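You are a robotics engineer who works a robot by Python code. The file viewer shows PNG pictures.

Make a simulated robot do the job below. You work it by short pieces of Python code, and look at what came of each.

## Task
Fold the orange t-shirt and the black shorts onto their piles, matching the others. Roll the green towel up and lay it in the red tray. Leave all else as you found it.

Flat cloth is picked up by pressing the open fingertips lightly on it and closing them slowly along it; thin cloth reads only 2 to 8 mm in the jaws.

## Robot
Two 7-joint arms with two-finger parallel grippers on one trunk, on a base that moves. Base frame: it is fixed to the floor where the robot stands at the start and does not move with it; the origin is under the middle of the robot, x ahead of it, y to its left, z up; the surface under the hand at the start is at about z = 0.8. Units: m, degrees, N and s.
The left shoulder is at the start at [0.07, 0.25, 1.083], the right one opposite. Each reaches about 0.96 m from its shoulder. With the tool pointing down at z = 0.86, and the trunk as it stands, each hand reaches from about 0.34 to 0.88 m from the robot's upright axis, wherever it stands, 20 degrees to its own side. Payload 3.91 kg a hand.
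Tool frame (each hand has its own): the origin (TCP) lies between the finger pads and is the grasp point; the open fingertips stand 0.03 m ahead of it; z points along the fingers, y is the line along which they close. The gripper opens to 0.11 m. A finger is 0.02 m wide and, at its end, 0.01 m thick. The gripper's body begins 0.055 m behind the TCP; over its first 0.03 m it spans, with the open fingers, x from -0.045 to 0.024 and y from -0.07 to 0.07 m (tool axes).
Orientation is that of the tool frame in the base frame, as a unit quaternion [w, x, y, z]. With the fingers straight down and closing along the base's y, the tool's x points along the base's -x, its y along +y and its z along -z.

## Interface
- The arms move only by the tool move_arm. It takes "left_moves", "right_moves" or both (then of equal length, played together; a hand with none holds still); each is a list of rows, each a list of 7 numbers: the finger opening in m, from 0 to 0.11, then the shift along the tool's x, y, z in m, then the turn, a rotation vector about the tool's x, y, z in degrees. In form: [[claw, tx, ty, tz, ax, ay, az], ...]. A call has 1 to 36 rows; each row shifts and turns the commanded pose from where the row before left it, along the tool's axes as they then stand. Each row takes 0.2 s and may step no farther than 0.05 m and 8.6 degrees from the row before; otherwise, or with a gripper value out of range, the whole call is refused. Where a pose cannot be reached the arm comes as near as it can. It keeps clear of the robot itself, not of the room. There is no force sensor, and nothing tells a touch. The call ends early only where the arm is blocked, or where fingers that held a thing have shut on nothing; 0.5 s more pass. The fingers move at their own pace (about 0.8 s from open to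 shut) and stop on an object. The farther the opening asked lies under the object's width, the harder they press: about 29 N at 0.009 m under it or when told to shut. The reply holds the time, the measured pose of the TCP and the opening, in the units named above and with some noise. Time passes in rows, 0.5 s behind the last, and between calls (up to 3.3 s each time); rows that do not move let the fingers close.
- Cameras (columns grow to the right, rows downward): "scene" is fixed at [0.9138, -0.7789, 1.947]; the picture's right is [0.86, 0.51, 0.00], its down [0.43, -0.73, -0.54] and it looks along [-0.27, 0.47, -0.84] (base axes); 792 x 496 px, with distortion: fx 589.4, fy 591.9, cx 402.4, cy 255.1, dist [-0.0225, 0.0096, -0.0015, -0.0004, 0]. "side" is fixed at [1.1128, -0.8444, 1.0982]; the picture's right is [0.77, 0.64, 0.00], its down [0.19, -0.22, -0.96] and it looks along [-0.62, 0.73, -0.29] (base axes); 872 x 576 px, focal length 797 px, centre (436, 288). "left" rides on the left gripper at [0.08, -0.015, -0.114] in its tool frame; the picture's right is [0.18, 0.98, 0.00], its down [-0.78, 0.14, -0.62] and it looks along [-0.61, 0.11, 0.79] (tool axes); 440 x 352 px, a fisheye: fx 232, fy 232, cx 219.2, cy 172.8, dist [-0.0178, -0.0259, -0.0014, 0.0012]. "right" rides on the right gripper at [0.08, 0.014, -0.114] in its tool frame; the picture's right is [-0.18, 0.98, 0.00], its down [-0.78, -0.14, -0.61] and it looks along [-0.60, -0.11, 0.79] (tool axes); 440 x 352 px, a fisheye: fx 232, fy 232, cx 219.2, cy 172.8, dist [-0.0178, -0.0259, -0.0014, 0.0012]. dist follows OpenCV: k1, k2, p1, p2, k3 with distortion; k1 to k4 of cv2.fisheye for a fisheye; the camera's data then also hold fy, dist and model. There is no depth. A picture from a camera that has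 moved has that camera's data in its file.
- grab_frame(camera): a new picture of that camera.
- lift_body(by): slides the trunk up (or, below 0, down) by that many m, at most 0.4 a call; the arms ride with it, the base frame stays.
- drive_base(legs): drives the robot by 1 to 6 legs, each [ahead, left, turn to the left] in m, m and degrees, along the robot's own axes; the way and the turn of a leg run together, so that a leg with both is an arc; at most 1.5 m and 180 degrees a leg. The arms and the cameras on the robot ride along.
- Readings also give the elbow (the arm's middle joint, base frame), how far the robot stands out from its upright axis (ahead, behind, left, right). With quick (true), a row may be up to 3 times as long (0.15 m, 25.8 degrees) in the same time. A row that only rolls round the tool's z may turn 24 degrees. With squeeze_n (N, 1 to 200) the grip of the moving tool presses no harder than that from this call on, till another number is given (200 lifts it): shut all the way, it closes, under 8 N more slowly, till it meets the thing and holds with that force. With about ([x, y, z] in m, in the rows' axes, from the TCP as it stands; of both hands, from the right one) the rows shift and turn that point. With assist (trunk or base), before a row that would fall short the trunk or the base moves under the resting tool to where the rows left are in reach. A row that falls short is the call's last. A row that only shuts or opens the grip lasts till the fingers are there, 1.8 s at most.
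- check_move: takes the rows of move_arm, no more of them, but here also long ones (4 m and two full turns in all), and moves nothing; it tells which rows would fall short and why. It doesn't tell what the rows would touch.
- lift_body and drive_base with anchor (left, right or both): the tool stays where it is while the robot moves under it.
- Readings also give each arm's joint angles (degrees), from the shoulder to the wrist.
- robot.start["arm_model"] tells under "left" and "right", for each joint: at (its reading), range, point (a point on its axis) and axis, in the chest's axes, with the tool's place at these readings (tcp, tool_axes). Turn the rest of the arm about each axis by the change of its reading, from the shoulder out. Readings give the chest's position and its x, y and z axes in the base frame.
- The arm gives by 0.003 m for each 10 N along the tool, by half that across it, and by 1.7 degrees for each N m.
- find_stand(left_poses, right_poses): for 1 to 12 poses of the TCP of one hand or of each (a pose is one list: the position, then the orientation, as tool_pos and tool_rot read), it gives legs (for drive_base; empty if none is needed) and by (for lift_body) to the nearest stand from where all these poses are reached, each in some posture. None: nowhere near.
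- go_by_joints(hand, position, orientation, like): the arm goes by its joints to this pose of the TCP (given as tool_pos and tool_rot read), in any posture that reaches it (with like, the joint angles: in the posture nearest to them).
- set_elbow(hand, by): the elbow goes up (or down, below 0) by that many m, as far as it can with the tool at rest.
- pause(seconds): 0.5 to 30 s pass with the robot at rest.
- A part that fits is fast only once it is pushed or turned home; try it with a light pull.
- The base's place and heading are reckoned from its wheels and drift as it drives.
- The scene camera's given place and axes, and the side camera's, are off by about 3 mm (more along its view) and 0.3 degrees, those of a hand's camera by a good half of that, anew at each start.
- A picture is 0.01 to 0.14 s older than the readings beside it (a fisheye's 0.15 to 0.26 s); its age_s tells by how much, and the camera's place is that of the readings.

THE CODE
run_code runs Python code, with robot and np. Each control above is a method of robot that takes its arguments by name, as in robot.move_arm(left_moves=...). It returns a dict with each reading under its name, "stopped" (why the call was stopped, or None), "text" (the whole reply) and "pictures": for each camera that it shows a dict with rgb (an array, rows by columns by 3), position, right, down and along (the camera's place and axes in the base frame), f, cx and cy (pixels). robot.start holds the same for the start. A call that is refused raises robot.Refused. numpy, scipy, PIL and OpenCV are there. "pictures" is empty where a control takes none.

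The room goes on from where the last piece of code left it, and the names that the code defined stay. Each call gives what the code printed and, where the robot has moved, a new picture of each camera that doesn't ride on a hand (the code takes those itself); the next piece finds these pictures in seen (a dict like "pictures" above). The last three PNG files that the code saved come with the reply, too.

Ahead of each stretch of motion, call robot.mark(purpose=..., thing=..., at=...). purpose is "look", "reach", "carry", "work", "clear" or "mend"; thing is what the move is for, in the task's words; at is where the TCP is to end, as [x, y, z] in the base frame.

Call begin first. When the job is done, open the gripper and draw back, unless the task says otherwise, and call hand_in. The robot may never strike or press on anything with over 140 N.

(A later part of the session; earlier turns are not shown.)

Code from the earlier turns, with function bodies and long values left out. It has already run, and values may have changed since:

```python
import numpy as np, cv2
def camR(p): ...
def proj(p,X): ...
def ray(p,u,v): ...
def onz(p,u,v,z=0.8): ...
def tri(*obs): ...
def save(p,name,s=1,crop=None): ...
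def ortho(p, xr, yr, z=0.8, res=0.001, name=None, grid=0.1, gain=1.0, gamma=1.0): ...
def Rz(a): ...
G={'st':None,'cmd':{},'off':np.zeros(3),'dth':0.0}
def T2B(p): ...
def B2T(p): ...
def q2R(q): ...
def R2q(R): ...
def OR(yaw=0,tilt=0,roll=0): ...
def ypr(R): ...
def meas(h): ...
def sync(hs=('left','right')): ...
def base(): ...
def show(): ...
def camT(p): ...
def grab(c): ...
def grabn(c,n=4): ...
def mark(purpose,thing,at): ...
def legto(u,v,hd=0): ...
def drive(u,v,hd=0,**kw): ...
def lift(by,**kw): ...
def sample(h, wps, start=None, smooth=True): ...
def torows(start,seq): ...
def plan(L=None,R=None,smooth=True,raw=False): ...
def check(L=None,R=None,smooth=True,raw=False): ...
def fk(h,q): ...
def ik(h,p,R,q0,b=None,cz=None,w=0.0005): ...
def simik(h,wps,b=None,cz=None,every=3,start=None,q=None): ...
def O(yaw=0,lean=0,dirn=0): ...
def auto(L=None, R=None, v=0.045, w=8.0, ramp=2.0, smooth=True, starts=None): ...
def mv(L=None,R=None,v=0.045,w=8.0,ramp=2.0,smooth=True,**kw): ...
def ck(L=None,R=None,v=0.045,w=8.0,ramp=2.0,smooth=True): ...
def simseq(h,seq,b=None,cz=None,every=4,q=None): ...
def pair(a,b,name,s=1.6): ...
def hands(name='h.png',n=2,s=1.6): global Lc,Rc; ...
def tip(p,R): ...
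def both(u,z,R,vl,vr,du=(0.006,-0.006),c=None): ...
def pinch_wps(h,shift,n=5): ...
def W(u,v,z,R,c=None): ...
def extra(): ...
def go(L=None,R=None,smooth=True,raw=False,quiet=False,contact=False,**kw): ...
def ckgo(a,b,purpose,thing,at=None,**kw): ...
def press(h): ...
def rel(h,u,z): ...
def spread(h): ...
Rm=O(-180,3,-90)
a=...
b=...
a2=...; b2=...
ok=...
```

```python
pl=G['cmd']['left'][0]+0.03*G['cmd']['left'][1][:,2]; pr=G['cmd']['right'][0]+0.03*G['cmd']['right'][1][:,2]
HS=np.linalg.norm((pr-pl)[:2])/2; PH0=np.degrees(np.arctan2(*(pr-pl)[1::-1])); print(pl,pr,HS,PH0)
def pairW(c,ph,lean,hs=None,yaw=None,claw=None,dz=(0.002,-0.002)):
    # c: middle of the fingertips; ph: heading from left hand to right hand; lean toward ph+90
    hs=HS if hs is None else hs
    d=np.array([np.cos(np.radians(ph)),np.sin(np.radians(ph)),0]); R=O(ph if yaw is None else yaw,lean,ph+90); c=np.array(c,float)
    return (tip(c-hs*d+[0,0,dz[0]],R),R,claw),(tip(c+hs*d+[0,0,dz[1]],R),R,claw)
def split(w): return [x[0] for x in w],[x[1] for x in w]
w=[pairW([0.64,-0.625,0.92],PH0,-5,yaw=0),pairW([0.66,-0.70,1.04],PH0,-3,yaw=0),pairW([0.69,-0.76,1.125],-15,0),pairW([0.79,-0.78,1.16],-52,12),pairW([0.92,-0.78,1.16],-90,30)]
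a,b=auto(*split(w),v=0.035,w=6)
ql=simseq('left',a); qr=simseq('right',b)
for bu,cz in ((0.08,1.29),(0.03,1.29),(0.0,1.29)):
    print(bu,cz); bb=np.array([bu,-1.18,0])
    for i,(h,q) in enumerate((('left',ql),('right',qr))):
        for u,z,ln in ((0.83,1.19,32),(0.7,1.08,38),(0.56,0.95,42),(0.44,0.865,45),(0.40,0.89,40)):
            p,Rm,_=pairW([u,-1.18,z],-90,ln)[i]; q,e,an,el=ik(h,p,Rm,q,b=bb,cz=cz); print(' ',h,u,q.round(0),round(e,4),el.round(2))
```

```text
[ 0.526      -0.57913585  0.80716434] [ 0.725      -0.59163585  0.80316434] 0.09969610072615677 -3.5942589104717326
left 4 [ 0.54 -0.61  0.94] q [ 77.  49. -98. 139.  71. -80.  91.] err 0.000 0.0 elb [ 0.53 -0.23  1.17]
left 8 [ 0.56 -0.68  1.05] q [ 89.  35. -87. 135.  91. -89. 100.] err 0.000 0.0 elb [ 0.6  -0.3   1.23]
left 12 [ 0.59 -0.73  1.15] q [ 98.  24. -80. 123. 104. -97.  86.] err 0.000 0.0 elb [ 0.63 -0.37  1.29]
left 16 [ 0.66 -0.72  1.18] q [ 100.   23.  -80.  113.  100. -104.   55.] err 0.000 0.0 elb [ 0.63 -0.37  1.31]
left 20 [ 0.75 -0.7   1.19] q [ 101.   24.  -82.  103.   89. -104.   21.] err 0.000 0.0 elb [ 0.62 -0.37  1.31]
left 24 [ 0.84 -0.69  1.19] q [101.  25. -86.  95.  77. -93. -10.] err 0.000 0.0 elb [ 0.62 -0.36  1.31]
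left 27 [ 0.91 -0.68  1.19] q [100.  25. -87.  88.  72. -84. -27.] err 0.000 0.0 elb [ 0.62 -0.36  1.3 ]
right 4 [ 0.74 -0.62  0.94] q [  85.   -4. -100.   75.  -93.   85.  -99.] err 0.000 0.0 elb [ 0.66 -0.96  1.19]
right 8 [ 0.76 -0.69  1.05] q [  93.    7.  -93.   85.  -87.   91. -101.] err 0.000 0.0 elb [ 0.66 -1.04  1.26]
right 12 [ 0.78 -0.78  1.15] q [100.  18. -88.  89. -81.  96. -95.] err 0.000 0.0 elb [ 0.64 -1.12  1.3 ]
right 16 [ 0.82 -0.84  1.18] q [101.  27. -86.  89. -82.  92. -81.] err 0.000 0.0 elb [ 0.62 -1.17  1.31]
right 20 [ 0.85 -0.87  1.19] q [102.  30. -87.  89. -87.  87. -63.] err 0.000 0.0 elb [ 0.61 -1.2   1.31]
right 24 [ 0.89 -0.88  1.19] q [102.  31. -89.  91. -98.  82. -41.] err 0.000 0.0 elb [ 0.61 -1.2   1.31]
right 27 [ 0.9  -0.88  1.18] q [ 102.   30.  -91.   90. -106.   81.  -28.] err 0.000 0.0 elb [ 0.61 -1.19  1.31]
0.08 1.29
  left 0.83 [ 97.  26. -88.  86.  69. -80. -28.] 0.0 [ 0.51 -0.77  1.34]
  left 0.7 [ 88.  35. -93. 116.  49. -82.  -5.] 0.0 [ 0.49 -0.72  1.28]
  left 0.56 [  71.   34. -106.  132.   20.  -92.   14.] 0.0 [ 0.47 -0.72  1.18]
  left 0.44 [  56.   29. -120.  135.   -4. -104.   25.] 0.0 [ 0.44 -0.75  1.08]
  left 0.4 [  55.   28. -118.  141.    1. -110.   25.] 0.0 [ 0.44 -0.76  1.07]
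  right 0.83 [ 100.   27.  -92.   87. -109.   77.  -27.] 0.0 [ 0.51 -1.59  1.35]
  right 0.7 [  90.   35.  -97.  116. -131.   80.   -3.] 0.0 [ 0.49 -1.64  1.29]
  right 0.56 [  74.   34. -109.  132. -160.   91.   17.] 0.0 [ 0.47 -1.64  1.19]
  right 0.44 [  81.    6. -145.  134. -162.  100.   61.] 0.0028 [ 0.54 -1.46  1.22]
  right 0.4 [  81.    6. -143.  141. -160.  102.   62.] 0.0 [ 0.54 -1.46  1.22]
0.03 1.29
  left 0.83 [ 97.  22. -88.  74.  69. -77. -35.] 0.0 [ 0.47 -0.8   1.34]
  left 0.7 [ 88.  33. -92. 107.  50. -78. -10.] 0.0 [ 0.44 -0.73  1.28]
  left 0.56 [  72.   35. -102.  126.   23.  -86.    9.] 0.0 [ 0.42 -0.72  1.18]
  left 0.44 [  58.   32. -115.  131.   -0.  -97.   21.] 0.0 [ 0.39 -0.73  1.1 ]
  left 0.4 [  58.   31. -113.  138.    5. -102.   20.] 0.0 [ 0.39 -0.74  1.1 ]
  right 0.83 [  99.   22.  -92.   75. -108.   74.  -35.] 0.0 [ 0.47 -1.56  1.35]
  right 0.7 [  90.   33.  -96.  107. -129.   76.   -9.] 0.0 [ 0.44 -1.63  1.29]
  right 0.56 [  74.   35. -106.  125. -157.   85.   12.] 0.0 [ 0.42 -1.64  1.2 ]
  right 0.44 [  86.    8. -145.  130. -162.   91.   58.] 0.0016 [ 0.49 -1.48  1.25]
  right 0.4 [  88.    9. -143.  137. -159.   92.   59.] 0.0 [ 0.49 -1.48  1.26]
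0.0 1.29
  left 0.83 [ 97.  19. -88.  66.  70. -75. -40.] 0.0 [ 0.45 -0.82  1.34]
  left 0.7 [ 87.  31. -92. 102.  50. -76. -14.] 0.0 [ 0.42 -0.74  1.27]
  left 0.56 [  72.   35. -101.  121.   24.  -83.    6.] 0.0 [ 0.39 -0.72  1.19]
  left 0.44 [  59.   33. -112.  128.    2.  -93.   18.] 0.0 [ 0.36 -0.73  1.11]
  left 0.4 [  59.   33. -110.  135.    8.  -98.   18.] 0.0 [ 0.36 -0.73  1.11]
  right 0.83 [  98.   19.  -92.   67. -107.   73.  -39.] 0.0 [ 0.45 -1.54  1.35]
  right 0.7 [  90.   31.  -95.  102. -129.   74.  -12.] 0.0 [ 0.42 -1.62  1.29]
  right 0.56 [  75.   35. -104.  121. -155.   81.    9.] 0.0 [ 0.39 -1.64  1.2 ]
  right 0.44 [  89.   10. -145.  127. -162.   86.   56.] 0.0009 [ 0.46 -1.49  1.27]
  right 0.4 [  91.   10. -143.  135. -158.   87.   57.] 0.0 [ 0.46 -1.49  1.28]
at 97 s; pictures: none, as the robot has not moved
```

```python
for bu,bv,cz in ((0.03,-1.18,1.233),(0.0,-1.18,1.233),(0.0,-1.18,1.18)):
    print(bu,bv,cz); bb=np.array([bu,bv,0])
    for i,(h,q) in enumerate((('left',ql),('right',qr))):
        for u,z,ln in ((0.83,1.19,35),(0.7,1.08,38),(0.56,0.95,40),(0.44,0.865,42),(0.40,0.89,35)):
            p,Rm,_=pairW([u,-1.18,z],-90,ln)[i]; q,e,an,el=ik(h,p,Rm,q,b=bb,cz=cz); print(' ',h,u,q.round(0),round(e,4),el.round(2))
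```

```text
0.03 -1.18 1.233
  left 0.83 [101.  22. -87.  74.  70. -79. -36.] 0.0 [ 0.47 -0.8   1.31]
  left 0.7 [ 93.  33. -91. 107.  56. -81. -13.] 0.0 [ 0.44 -0.73  1.25]
  left 0.56 [  79.   35. -100.  129.   34.  -88.    8.] 0.0 [ 0.43 -0.71  1.17]
  left 0.44 [  66.   32. -112.  137.   12. -100.   21.] 0.0 [ 0.41 -0.74  1.08]
  left 0.4 [  65.   30. -107.  142.   23. -105.   21.] 0.0069 [ 0.42 -0.75  1.08]
  right 0.83 [ 103.   22.  -90.   75. -108.   76.  -35.] 0.0 [ 0.46 -1.56  1.32]
  right 0.7 [  95.   33.  -94.  108. -123.   78.  -11.] 0.0 [ 0.44 -1.63  1.27]
  right 0.56 [  82.   35. -103.  129. -146.   86.   10.] 0.0 [ 0.43 -1.64  1.18]
  right 0.44 [  81.   24. -128.  137. -162.   95.   38.] 0.0001 [ 0.46 -1.58  1.16]
  right 0.4 [  83.   23. -123.  142. -151.   96.   38.] 0.0058 [ 0.47 -1.57  1.18]
0.0 -1.18 1.233
  left 0.83 [100.  19. -87.  67.  70. -77. -40.] 0.0 [ 0.44 -0.82  1.31]
  left 0.7 [ 93.  31. -90. 102.  56. -79. -16.] 0.0 [ 0.42 -0.74  1.25]
  left 0.56 [ 80.  35. -98. 124.  35. -85.   5.] 0.0 [ 0.4  -0.71  1.17]
  left 0.44 [  67.   33. -109.  134.   13.  -96.   18.] 0.0 [ 0.38 -0.73  1.09]
  left 0.4 [  67.   33. -105.  140.   24. -100.   18.] 0.0 [ 0.39 -0.73  1.1 ]
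  right 0.83 [ 102.   19.  -90.   67. -107.   75.  -40.] 0.0 [ 0.44 -1.54  1.31]
  right 0.7 [  95.   31.  -94.  102. -123.   76.  -14.] 0.0 [ 0.42 -1.62  1.26]
  right 0.56 [  82.   35. -102.  124. -145.   83.    7.] 0.0 [ 0.4  -1.64  1.18]
  right 0.44 [  79.   28. -123.  134. -162.   92.   31.] 0.0001 [ 0.42 -1.6   1.16]
  right 0.4 [  81.   28. -119.  140. -152.   94.   31.] 0.0 [ 0.42 -1.6   1.17]
0.0 -1.18 1.18
  left 0.83 [104.  17. -85.  63.  73. -80. -44.] 0.0 [ 0.44 -0.83  1.28]
  left 0.7 [ 97.  31. -88. 101.  61. -82. -19.] 0.0 [ 0.42 -0.74  1.22]
  left 0.56 [ 85.  36. -95. 126.  42. -87.   3.] 0.0 [ 0.4  -0.71  1.15]
  left 0.44 [  73.   33. -106.  139.   22.  -99.   18.] 0.0 [ 0.4  -0.73  1.07]
  left 0.4 [  73.   31. -100.  142.   36. -104.   19.] 0.01 [ 0.41 -0.74  1.08]
  right 0.83 [ 106.   18.  -89.   63. -105.   78.  -43.] 0.0 [ 0.44 -1.53  1.29]
  right 0.7 [  99.   31.  -92.  101. -117.   79.  -17.] 0.0 [ 0.41 -1.62  1.24]
  right 0.56 [  88.   36.  -99.  126. -138.   85.    5.] 0.0 [ 0.4  -1.65  1.17]
  right 0.44 [  75.   32. -109.  139. -158.   98.   21.] 0.0 [ 0.4  -1.63  1.09]
  right 0.4 [  78.   30. -105.  142. -143.  101.   23.] 0.0096 [ 0.41 -1.61  1.1 ]
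at 97 s; pictures: none, as the robot has not moved
```

```python
w=[pairW([0.635,-0.62,0.92],PH0,-5,yaw=0),pairW([0.655,-0.69,1.04],PH0,-3,yaw=0),pairW([0.69,-0.75,1.14],-12,0),pairW([0.83,-0.775,1.185],-52,12),pairW([1.01,-0.775,1.2],-90,30)]
a,b=auto(*split(w),v=0.034,w=6,ramp=3)
if ckgo(a,b,'carry','orange t-shirt',at=[0.82,-1.18,1.2]): hands()
```

```text
left [ 0.9945 -0.6769  1.229 ] [-89.9   0.1  30. ] open 0.0075 | d [-0.5 -1.6  1. ] | q [104.2, 17.4, -89.2, 65.8, 77.6, -79.9, -40.9] elb [ 0.64 -0.41  1.33]
right [ 0.9952 -0.8741  1.2236] [-90.    0.   30.2] open 0.009 | d [ 0.2  0.6 -0.4] | q [104.0, 20.4, -89.7, 68.0, -102.5, 79.3, -41.0] elb [ 0.64 -1.14  1.33]
t 104.0 base [ 0.195 -0.768  0.5  ] chest z 1.2337 stopped None
at 105 s; pictures: scene, side, h.png
```

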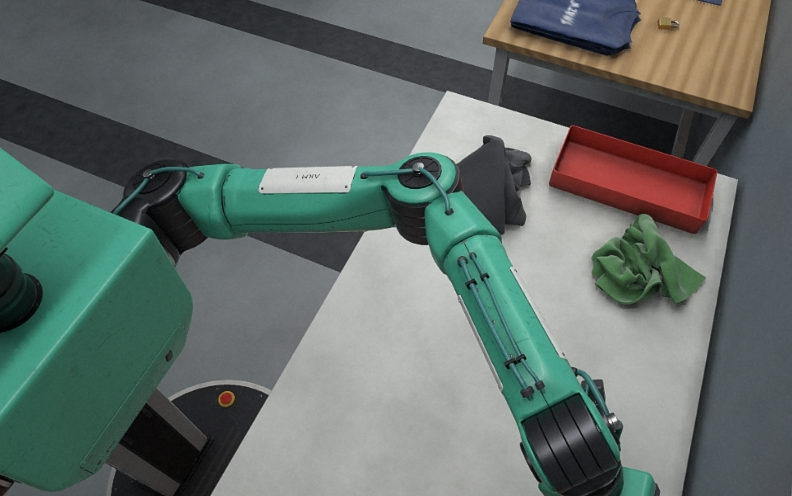

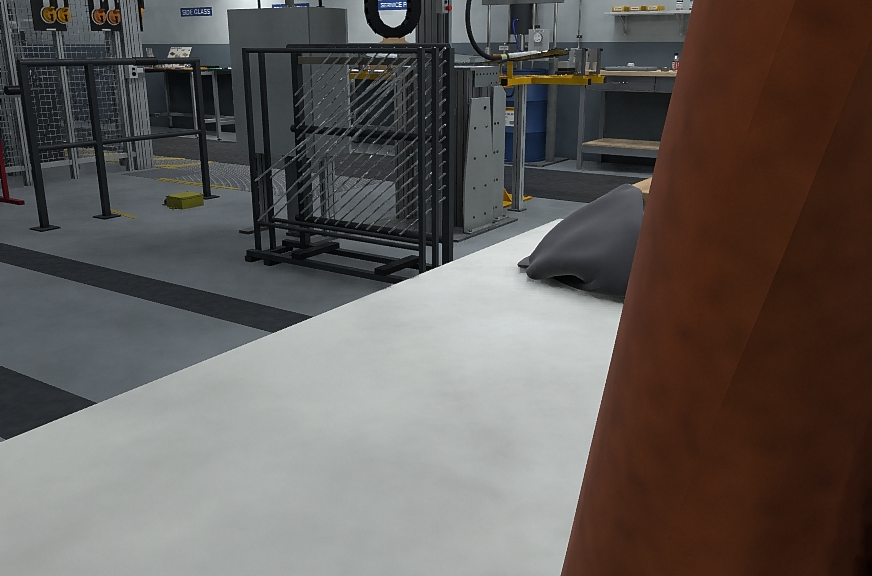

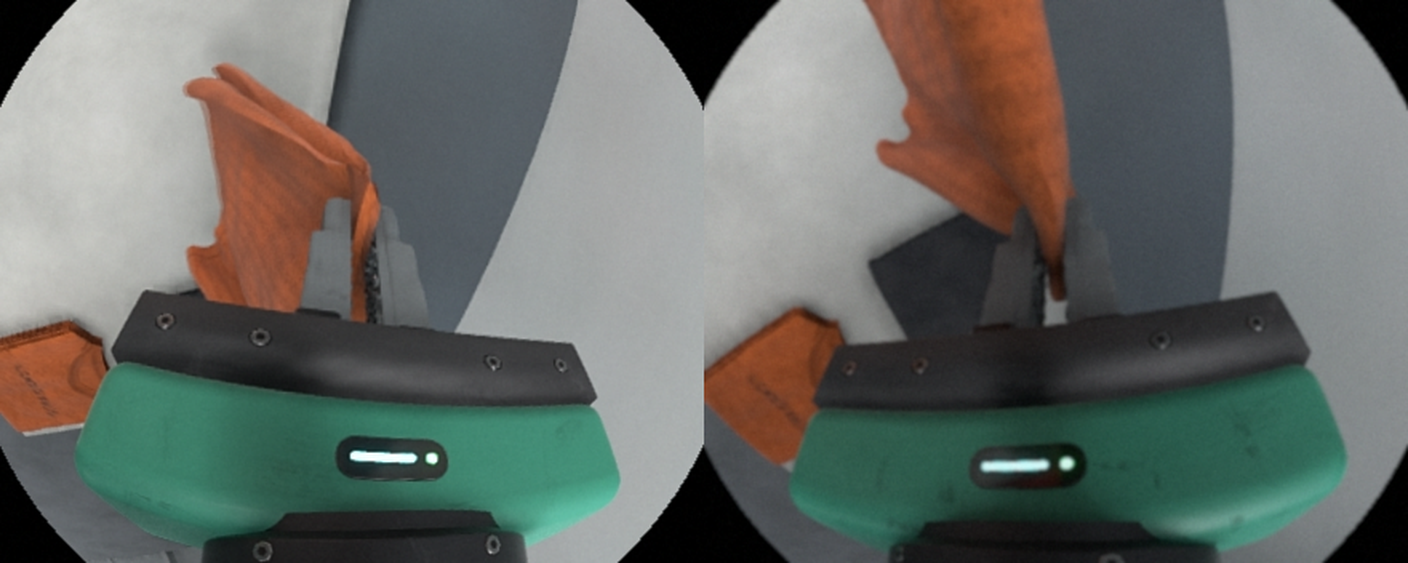

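```python
Lpre,Rpre=Lc,Rc
drive(0.0,-1.17,0); print(extra())
hands(n=4)
a_=ortho(Lc,(0.35,1.25),(-1.45,-0.85),z=0.84,res=0.001,grid=0.05); b_=ortho(Rc,(0.35,1.25),(-1.45,-0.85),z=0.835,res=0.001,grid=0.05)
save(np.hstack([a_,b_]),'a.png')
```

```text
left [ 0.7967 -1.0852  1.2289] [-90.6   0.1  30. ] open 0.0075 | d [0. 0. 0.] | q [104.2, 17.4, -89.2, 65.8, 77.7, -79.9, -40.9] elb [ 0.44 -0.82  1.33]
right [ 0.7948 -1.2834  1.2235] [-90.6   0.   30.2] open 0.009 | d [0. 0. 0.] | q [104.0, 20.4, -89.7, 68.0, -102.5, 79.3, -41.0] elb [ 0.43 -1.54  1.33]
t 108.4 base [-1.000e-03 -1.167e+00 -6.000e-01] chest z 1.2336 stopped None
[]
at 110 s; pictures: scene, side, h.png, a.png
```

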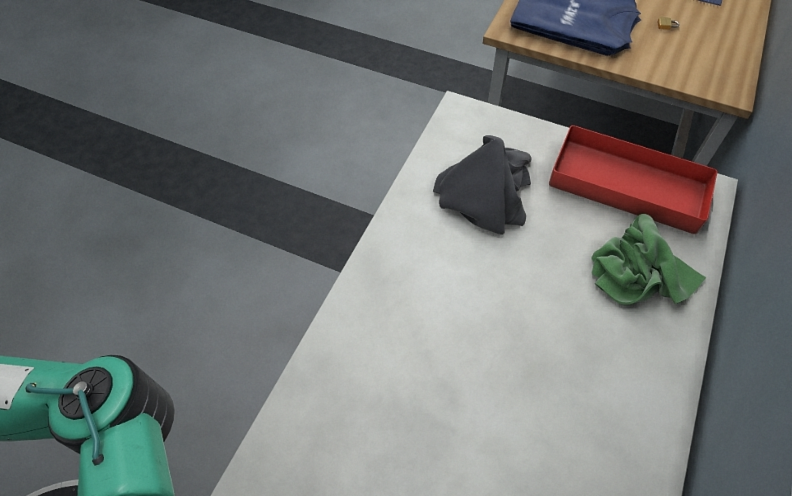

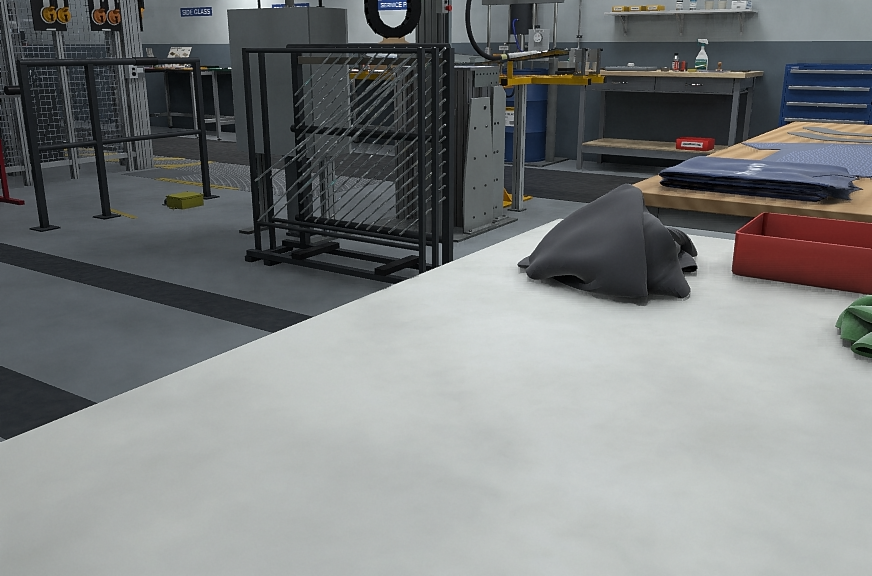

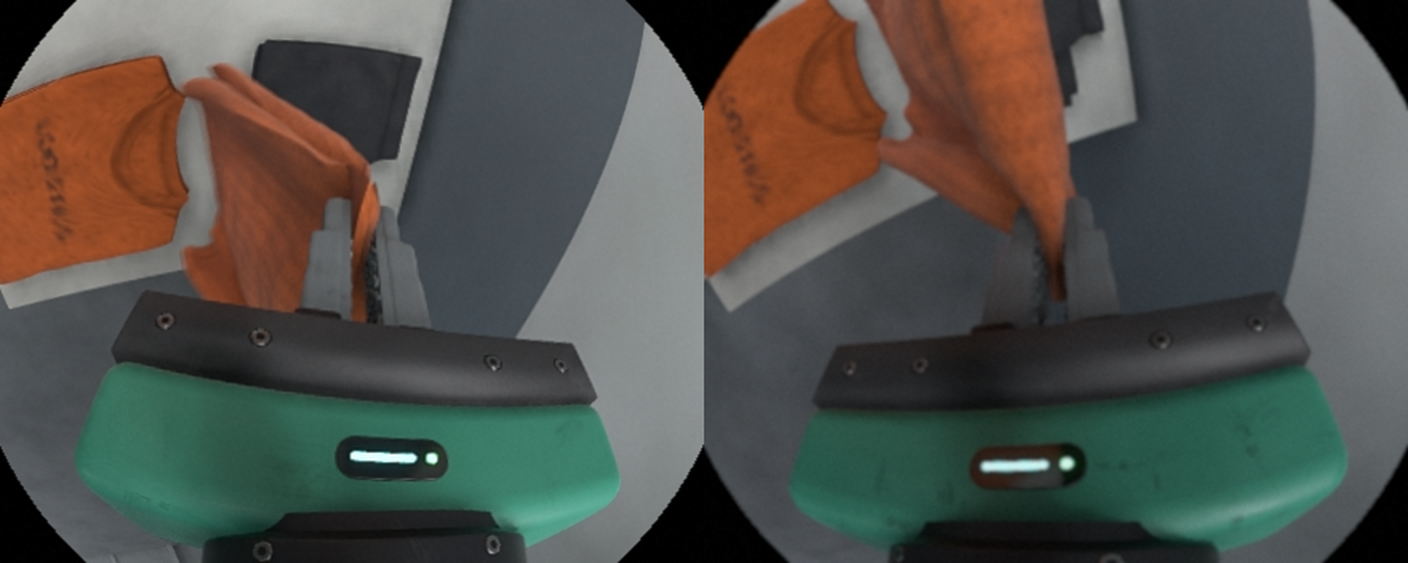

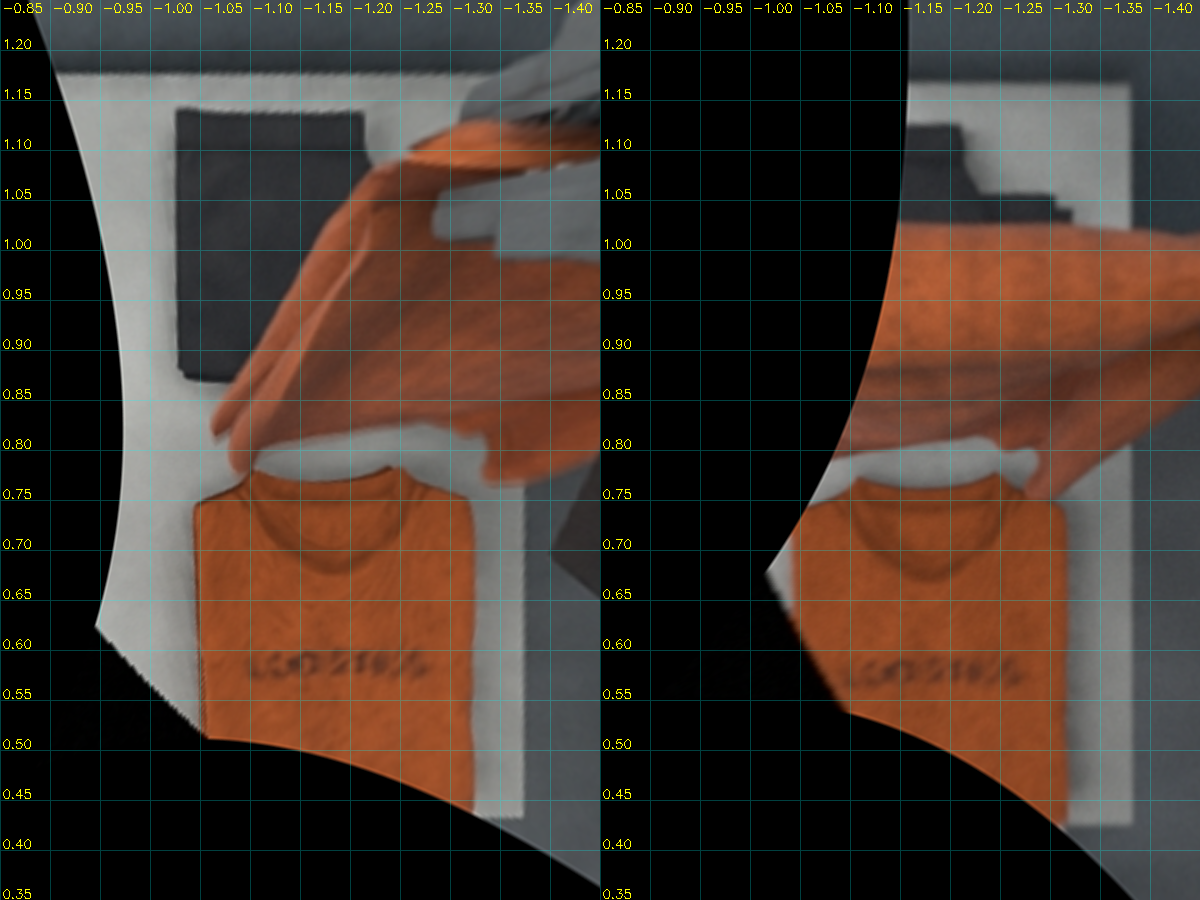

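```python
def PW(u,v,z,lean,claw=None):
    l,r=pairW([u,v,z],-90,lean,claw=claw,dz=(0.003,-0.002)); return (l[0]+[0.003,0,0],l[1],l[2]),(r[0]+[-0.003,0,0],r[1],r[2])
w=[PW(0.785,-1.182,1.135,30),PW(0.70,-1.183,1.095,33),PW(0.60,-1.184,1.025,36),PW(0.52,-1.186,0.94,38),PW(0.475,-1.187,0.868,38)]
a,b=auto(*split(w),v=0.028,w=5,ramp=2.5)
if ckgo(a,b,'carry','orange t-shirt'):
    hands(n=4)
    a_=ortho(Lc,(0.35,0.95),(-1.45,-0.95),z=0.852,res=0.0008,grid=0.05); b_=ortho(Rc,(0.35,0.95),(-1.45,-0.95),z=0.847,res=0.0008,grid=0.05)
    save(np.hstack([a_,b_]),'a.png')
```

```text
left [ 0.4605 -1.0865  0.8948] [-89.9   0.1  38.1] open 0.0075 | d [0.9 0.8 0.2] | q [77.5, 29.5, -112.8, 128.6, 25.9, -87.6, 21.1] elb [ 0.42 -0.74  1.15]
right [ 0.4528 -1.2864  0.8902] [-89.9  -0.2  37.7] open 0.0088 | d [-0.8  0.3  0.6] | q [75.6, 35.9, -112.6, 131.3, -157.4, 85.3, 17.7] elb [ 0.39 -1.64  1.14]
t 114.8 base [-1.000e-03 -1.166e+00 -5.000e-01] chest z 1.2337 stopped None
at 115 s; pictures: scene, side, h.png, a.png
```

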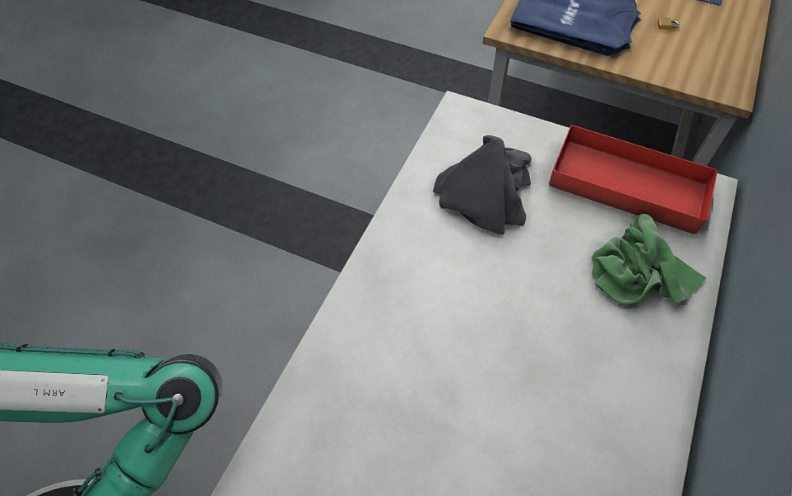

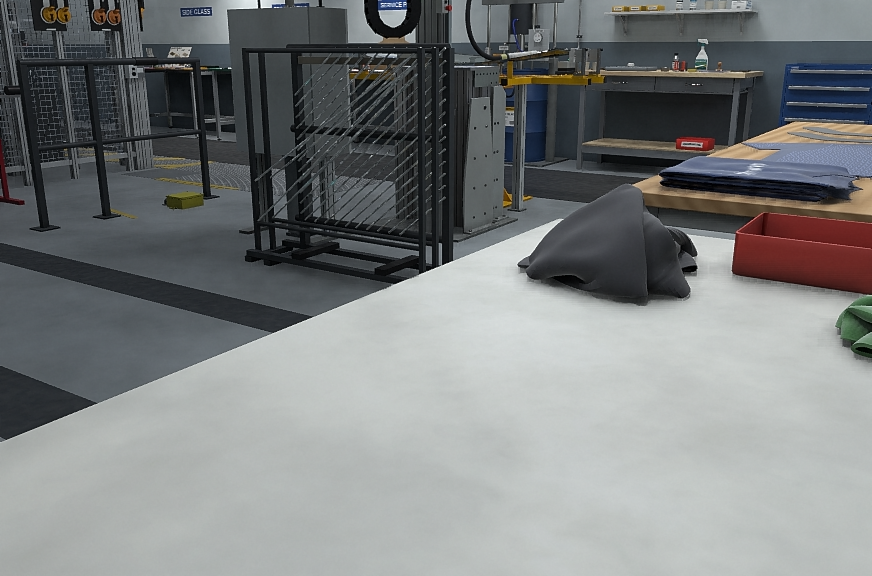

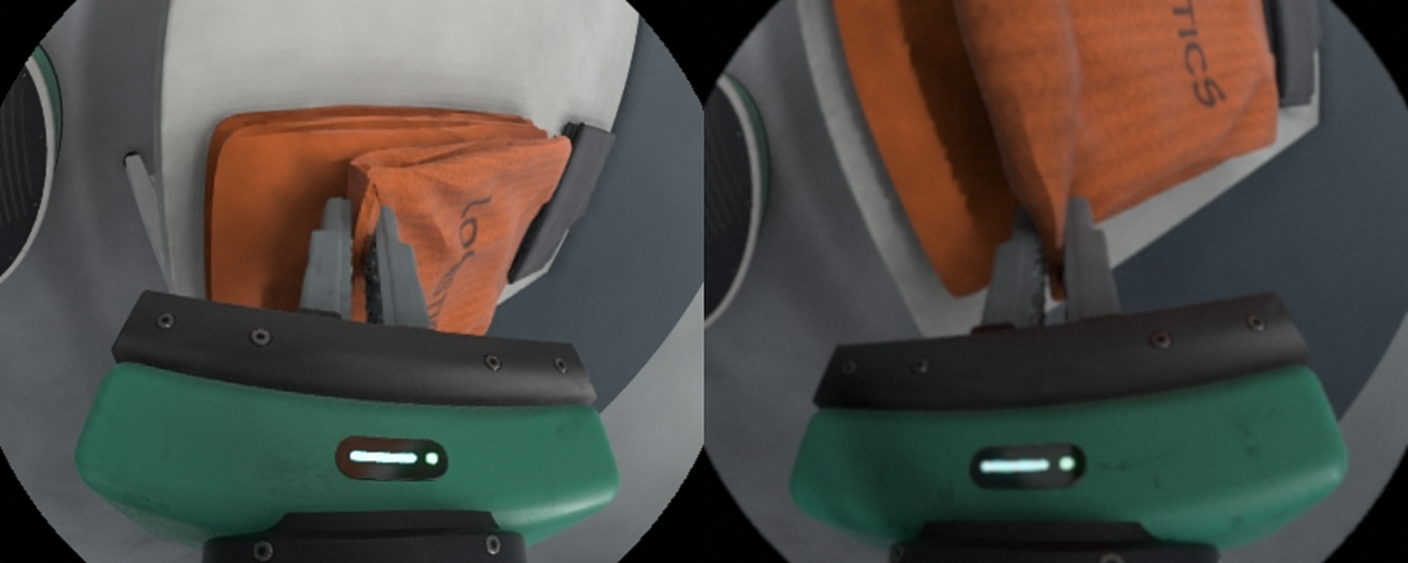

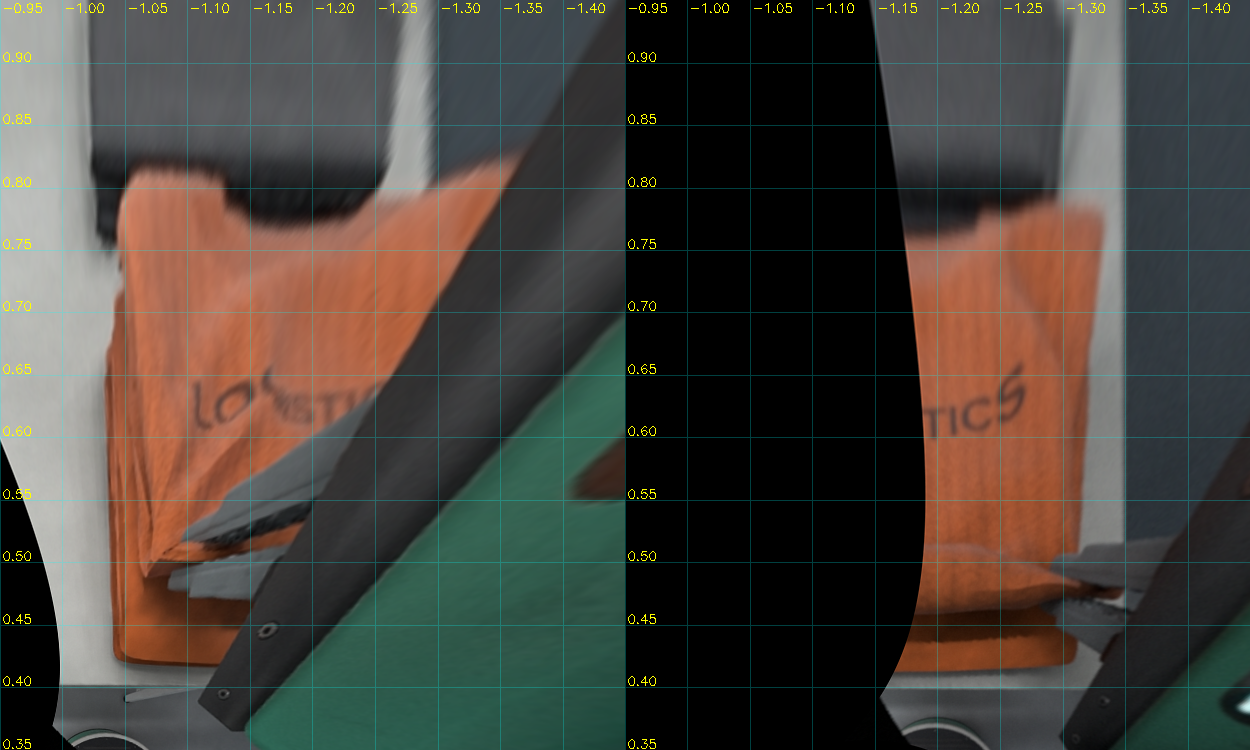

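```python
w=[PW(0.452,-1.187,0.862,40)]
a,b=auto(*split(w),v=0.012,w=5,ramp=1)
l1,r1=PW(0.450,-1.187,0.864,40,0.036); l2,r2=PW(0.41,-1.187,0.895,32,0.04)
a+=sample('left',[(2,*l1),(3,*l2)],start=a[-1]); b+=sample('right',[(2,*r1),(3,*r2)],start=b[-1])
if ckgo(a,b,'carry','orange t-shirt'):
    hands(n=4)
```

```text
left [ 0.3977 -1.0862  0.9233] [-90.2  -0.   32.3] open 0.0406 | d [ 0.6  1.1 -0.1] | q [77.8, 28.9, -109.9, 137.6, 33.7, -94.4, 24.0] elb [ 0.42 -0.74  1.15]
right [ 0.3902 -1.2863  0.9189] [-90.    0.1  32.2] open 0.0401 | d [-0.9  0.4  0.5] | q [76.0, 35.3, -110.4, 140.6, -150.0, 93.0, 20.6] elb [ 0.39 -1.64  1.15]
t 118.3 base [-1.000e-03 -1.166e+00 -5.000e-01] chest z 1.2329 stopped None
at 118 s; pictures: scene, side, h.png
```

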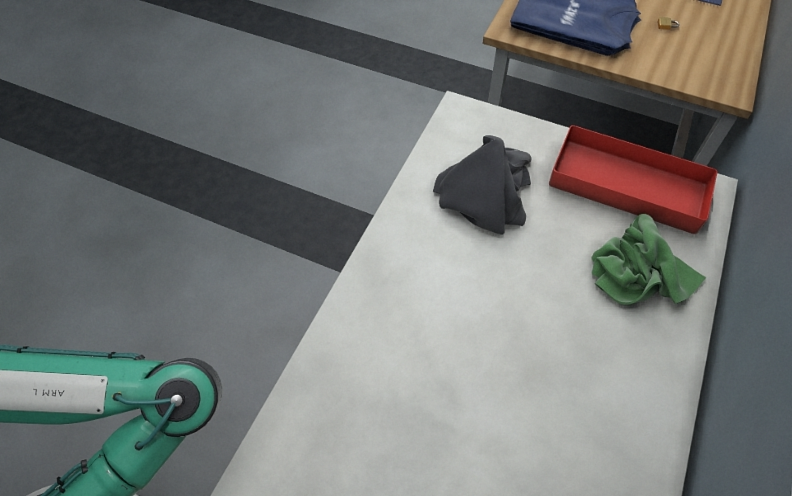

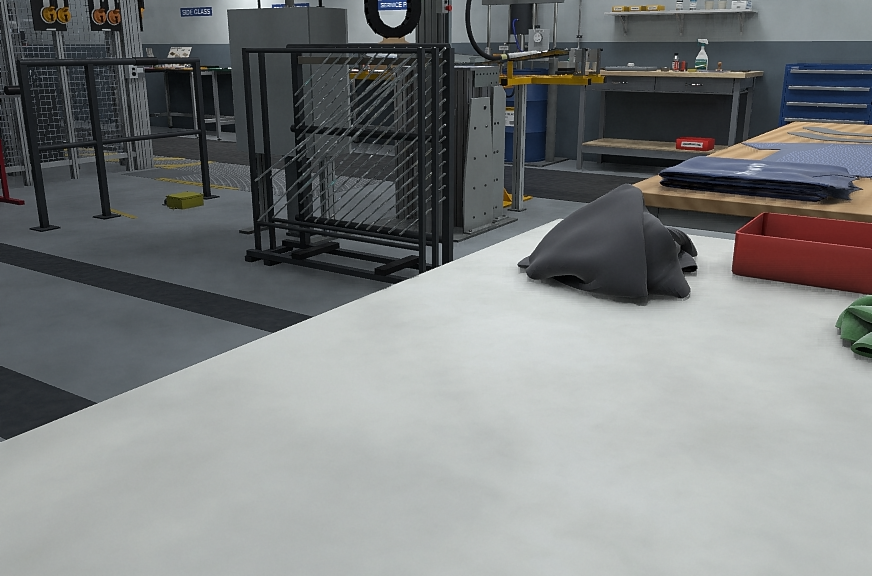

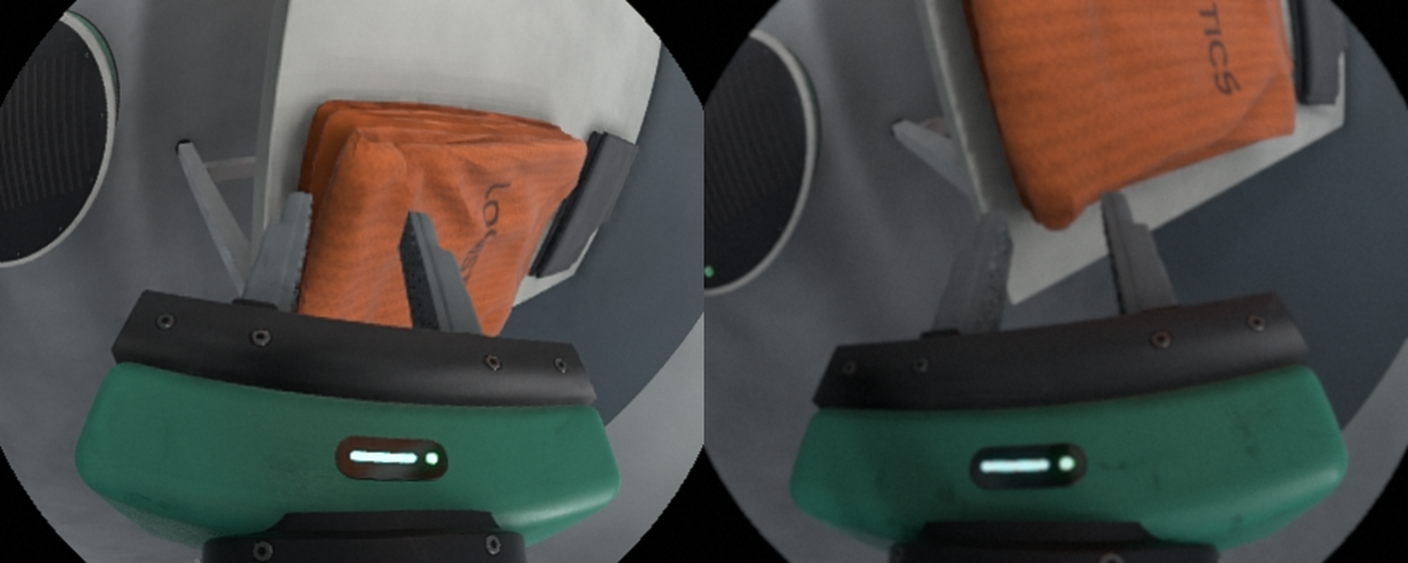

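```python
a,b=auto([([0.45,-1.088,1.02],O(-90,18),0.09),([0.70,-1.09,1.12],O(-90,0),0.11)],[([0.44,-1.30,1.02],O(-80,18),0.09),([0.58,-1.36,1.10],O(-45,0),0.11)])
if ckgo(a,b,'clear','orange t-shirt'):
    hands(n=8)
    Lp1,Rp1=Lc,Rc
    a_=ortho(Lc,(0.35,1.25),(-1.45,-0.92),z=0.86,res=0.0008,grid=0.05); b_=ortho(Lc,(0.8,1.25),(-1.45,-0.92),z=0.83,res=0.0005,grid=0.05,gamma=0.55,gain=1.5)
    save(a_,'a.png'); save(b_,'b.png')
```

```text
left [ 0.7004 -1.0896  1.12  ] [-90.1   0.2  -0.2] open 0.1091 | d [0.4 0.4 0. ] | q [94.9, 18.6, -85.8, 69.8, 92.4, -96.8, -38.2] elb [ 0.45 -0.81  1.27]
right [ 0.5788 -1.3598  1.1006] [-45.2  -0.1   0.1] open 0.1095 | d [-1.2  0.2  0.6] | q [98.6, 41.7, -92.4, 102.2, -83.1, 91.6, -74.6] elb [ 0.37 -1.67  1.28]
t 120.9 base [-1.000e-03 -1.166e+00 -5.000e-01] chest z 1.233 stopped None
at 121 s; pictures: scene, side, h.png, a.png, b.png
```

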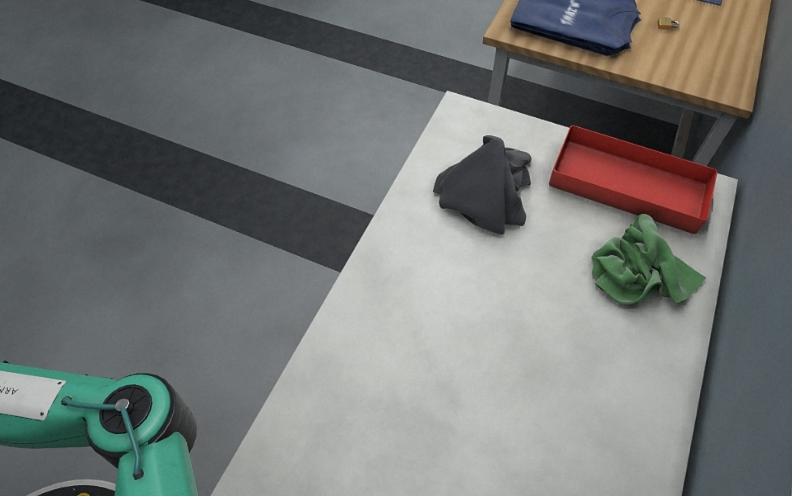

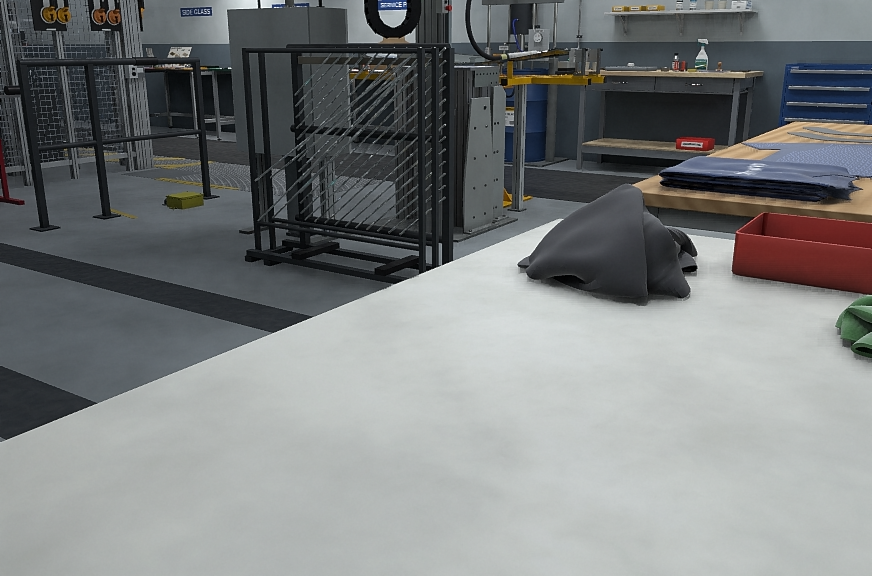

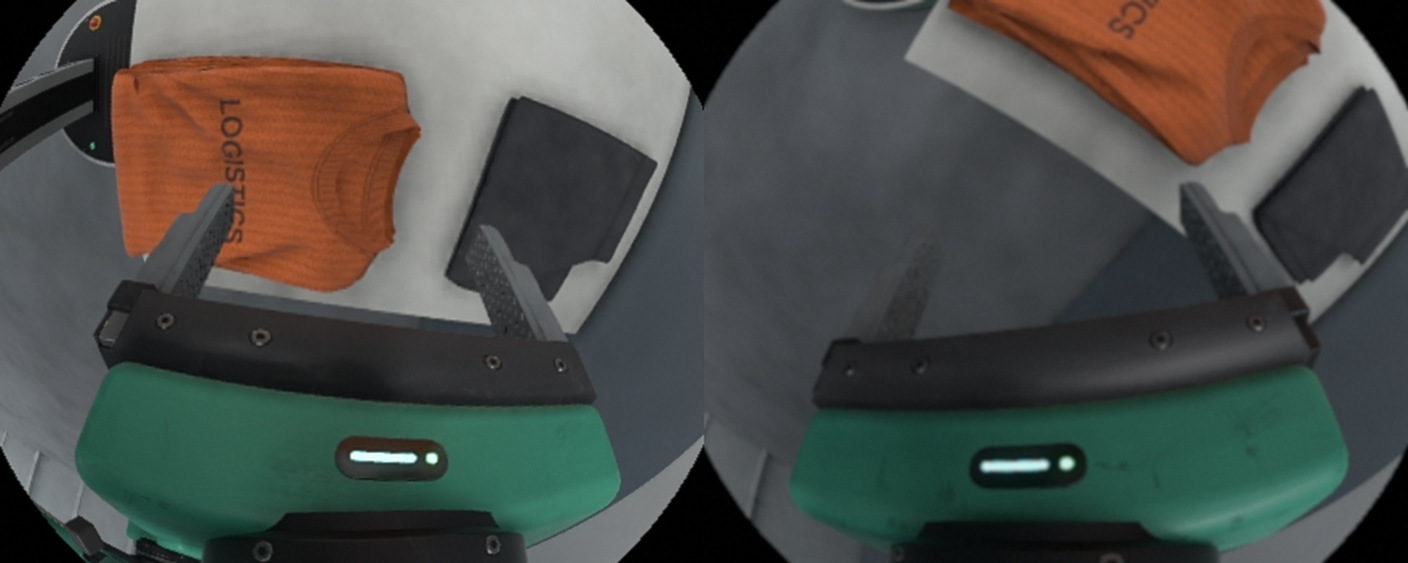

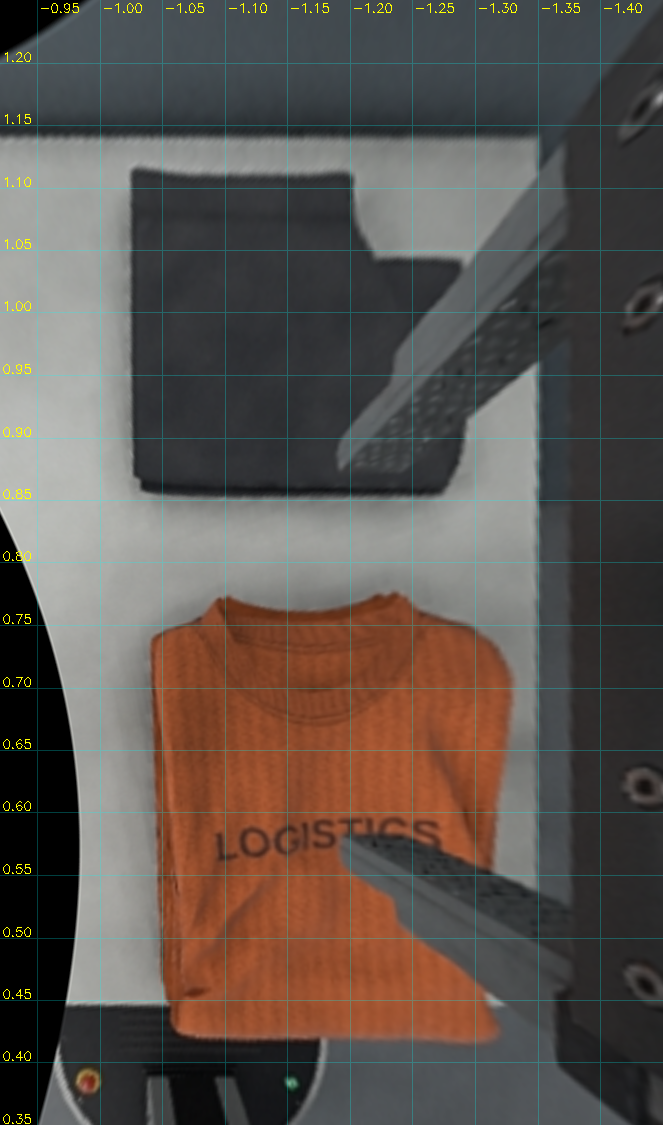

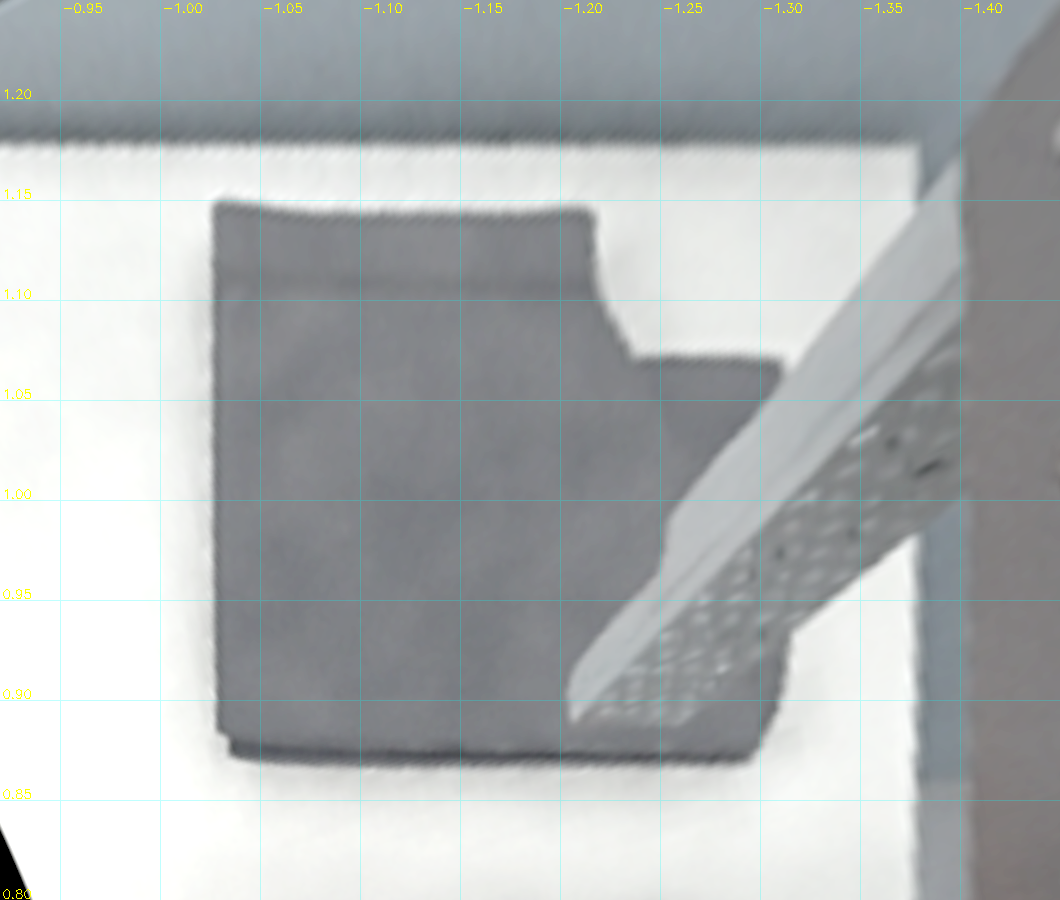

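```python
Lp1=grabn('left',24); Rp1=grabn('right',16)
def stretch(im,lo,hi): return np.clip((im.astype(float)-lo)/(hi-lo)*255,0,255).astype(np.uint8)
b_=ortho(Lp1,(0.83,1.2),(-1.37,-0.98),z=0.83,res=0.0005,grid=0)
c_=ortho(Rp1,(0.83,1.2),(-1.37,-0.98),z=0.826,res=0.0005,grid=0)
print(np.median(b_[300:500,200:400]),np.median(c_[300:500,200:400]))
m1=np.median(b_[300:500,200:400]); m2=np.median(c_[300:500,200:400])
save(np.hstack([stretch(b_,m1-22,m1+22),stretch(c_,m2-22,m2+22)]),'a.png')
save(np.hstack([stretch(Lp1['rgb'][40:210,260:430],0,140),stretch(Rp1['rgb'][30:200,270:440],0,140)]),'b.png',4.5)
```

```text
53.0 53.0
at 121 s; pictures: a.png, b.png
```

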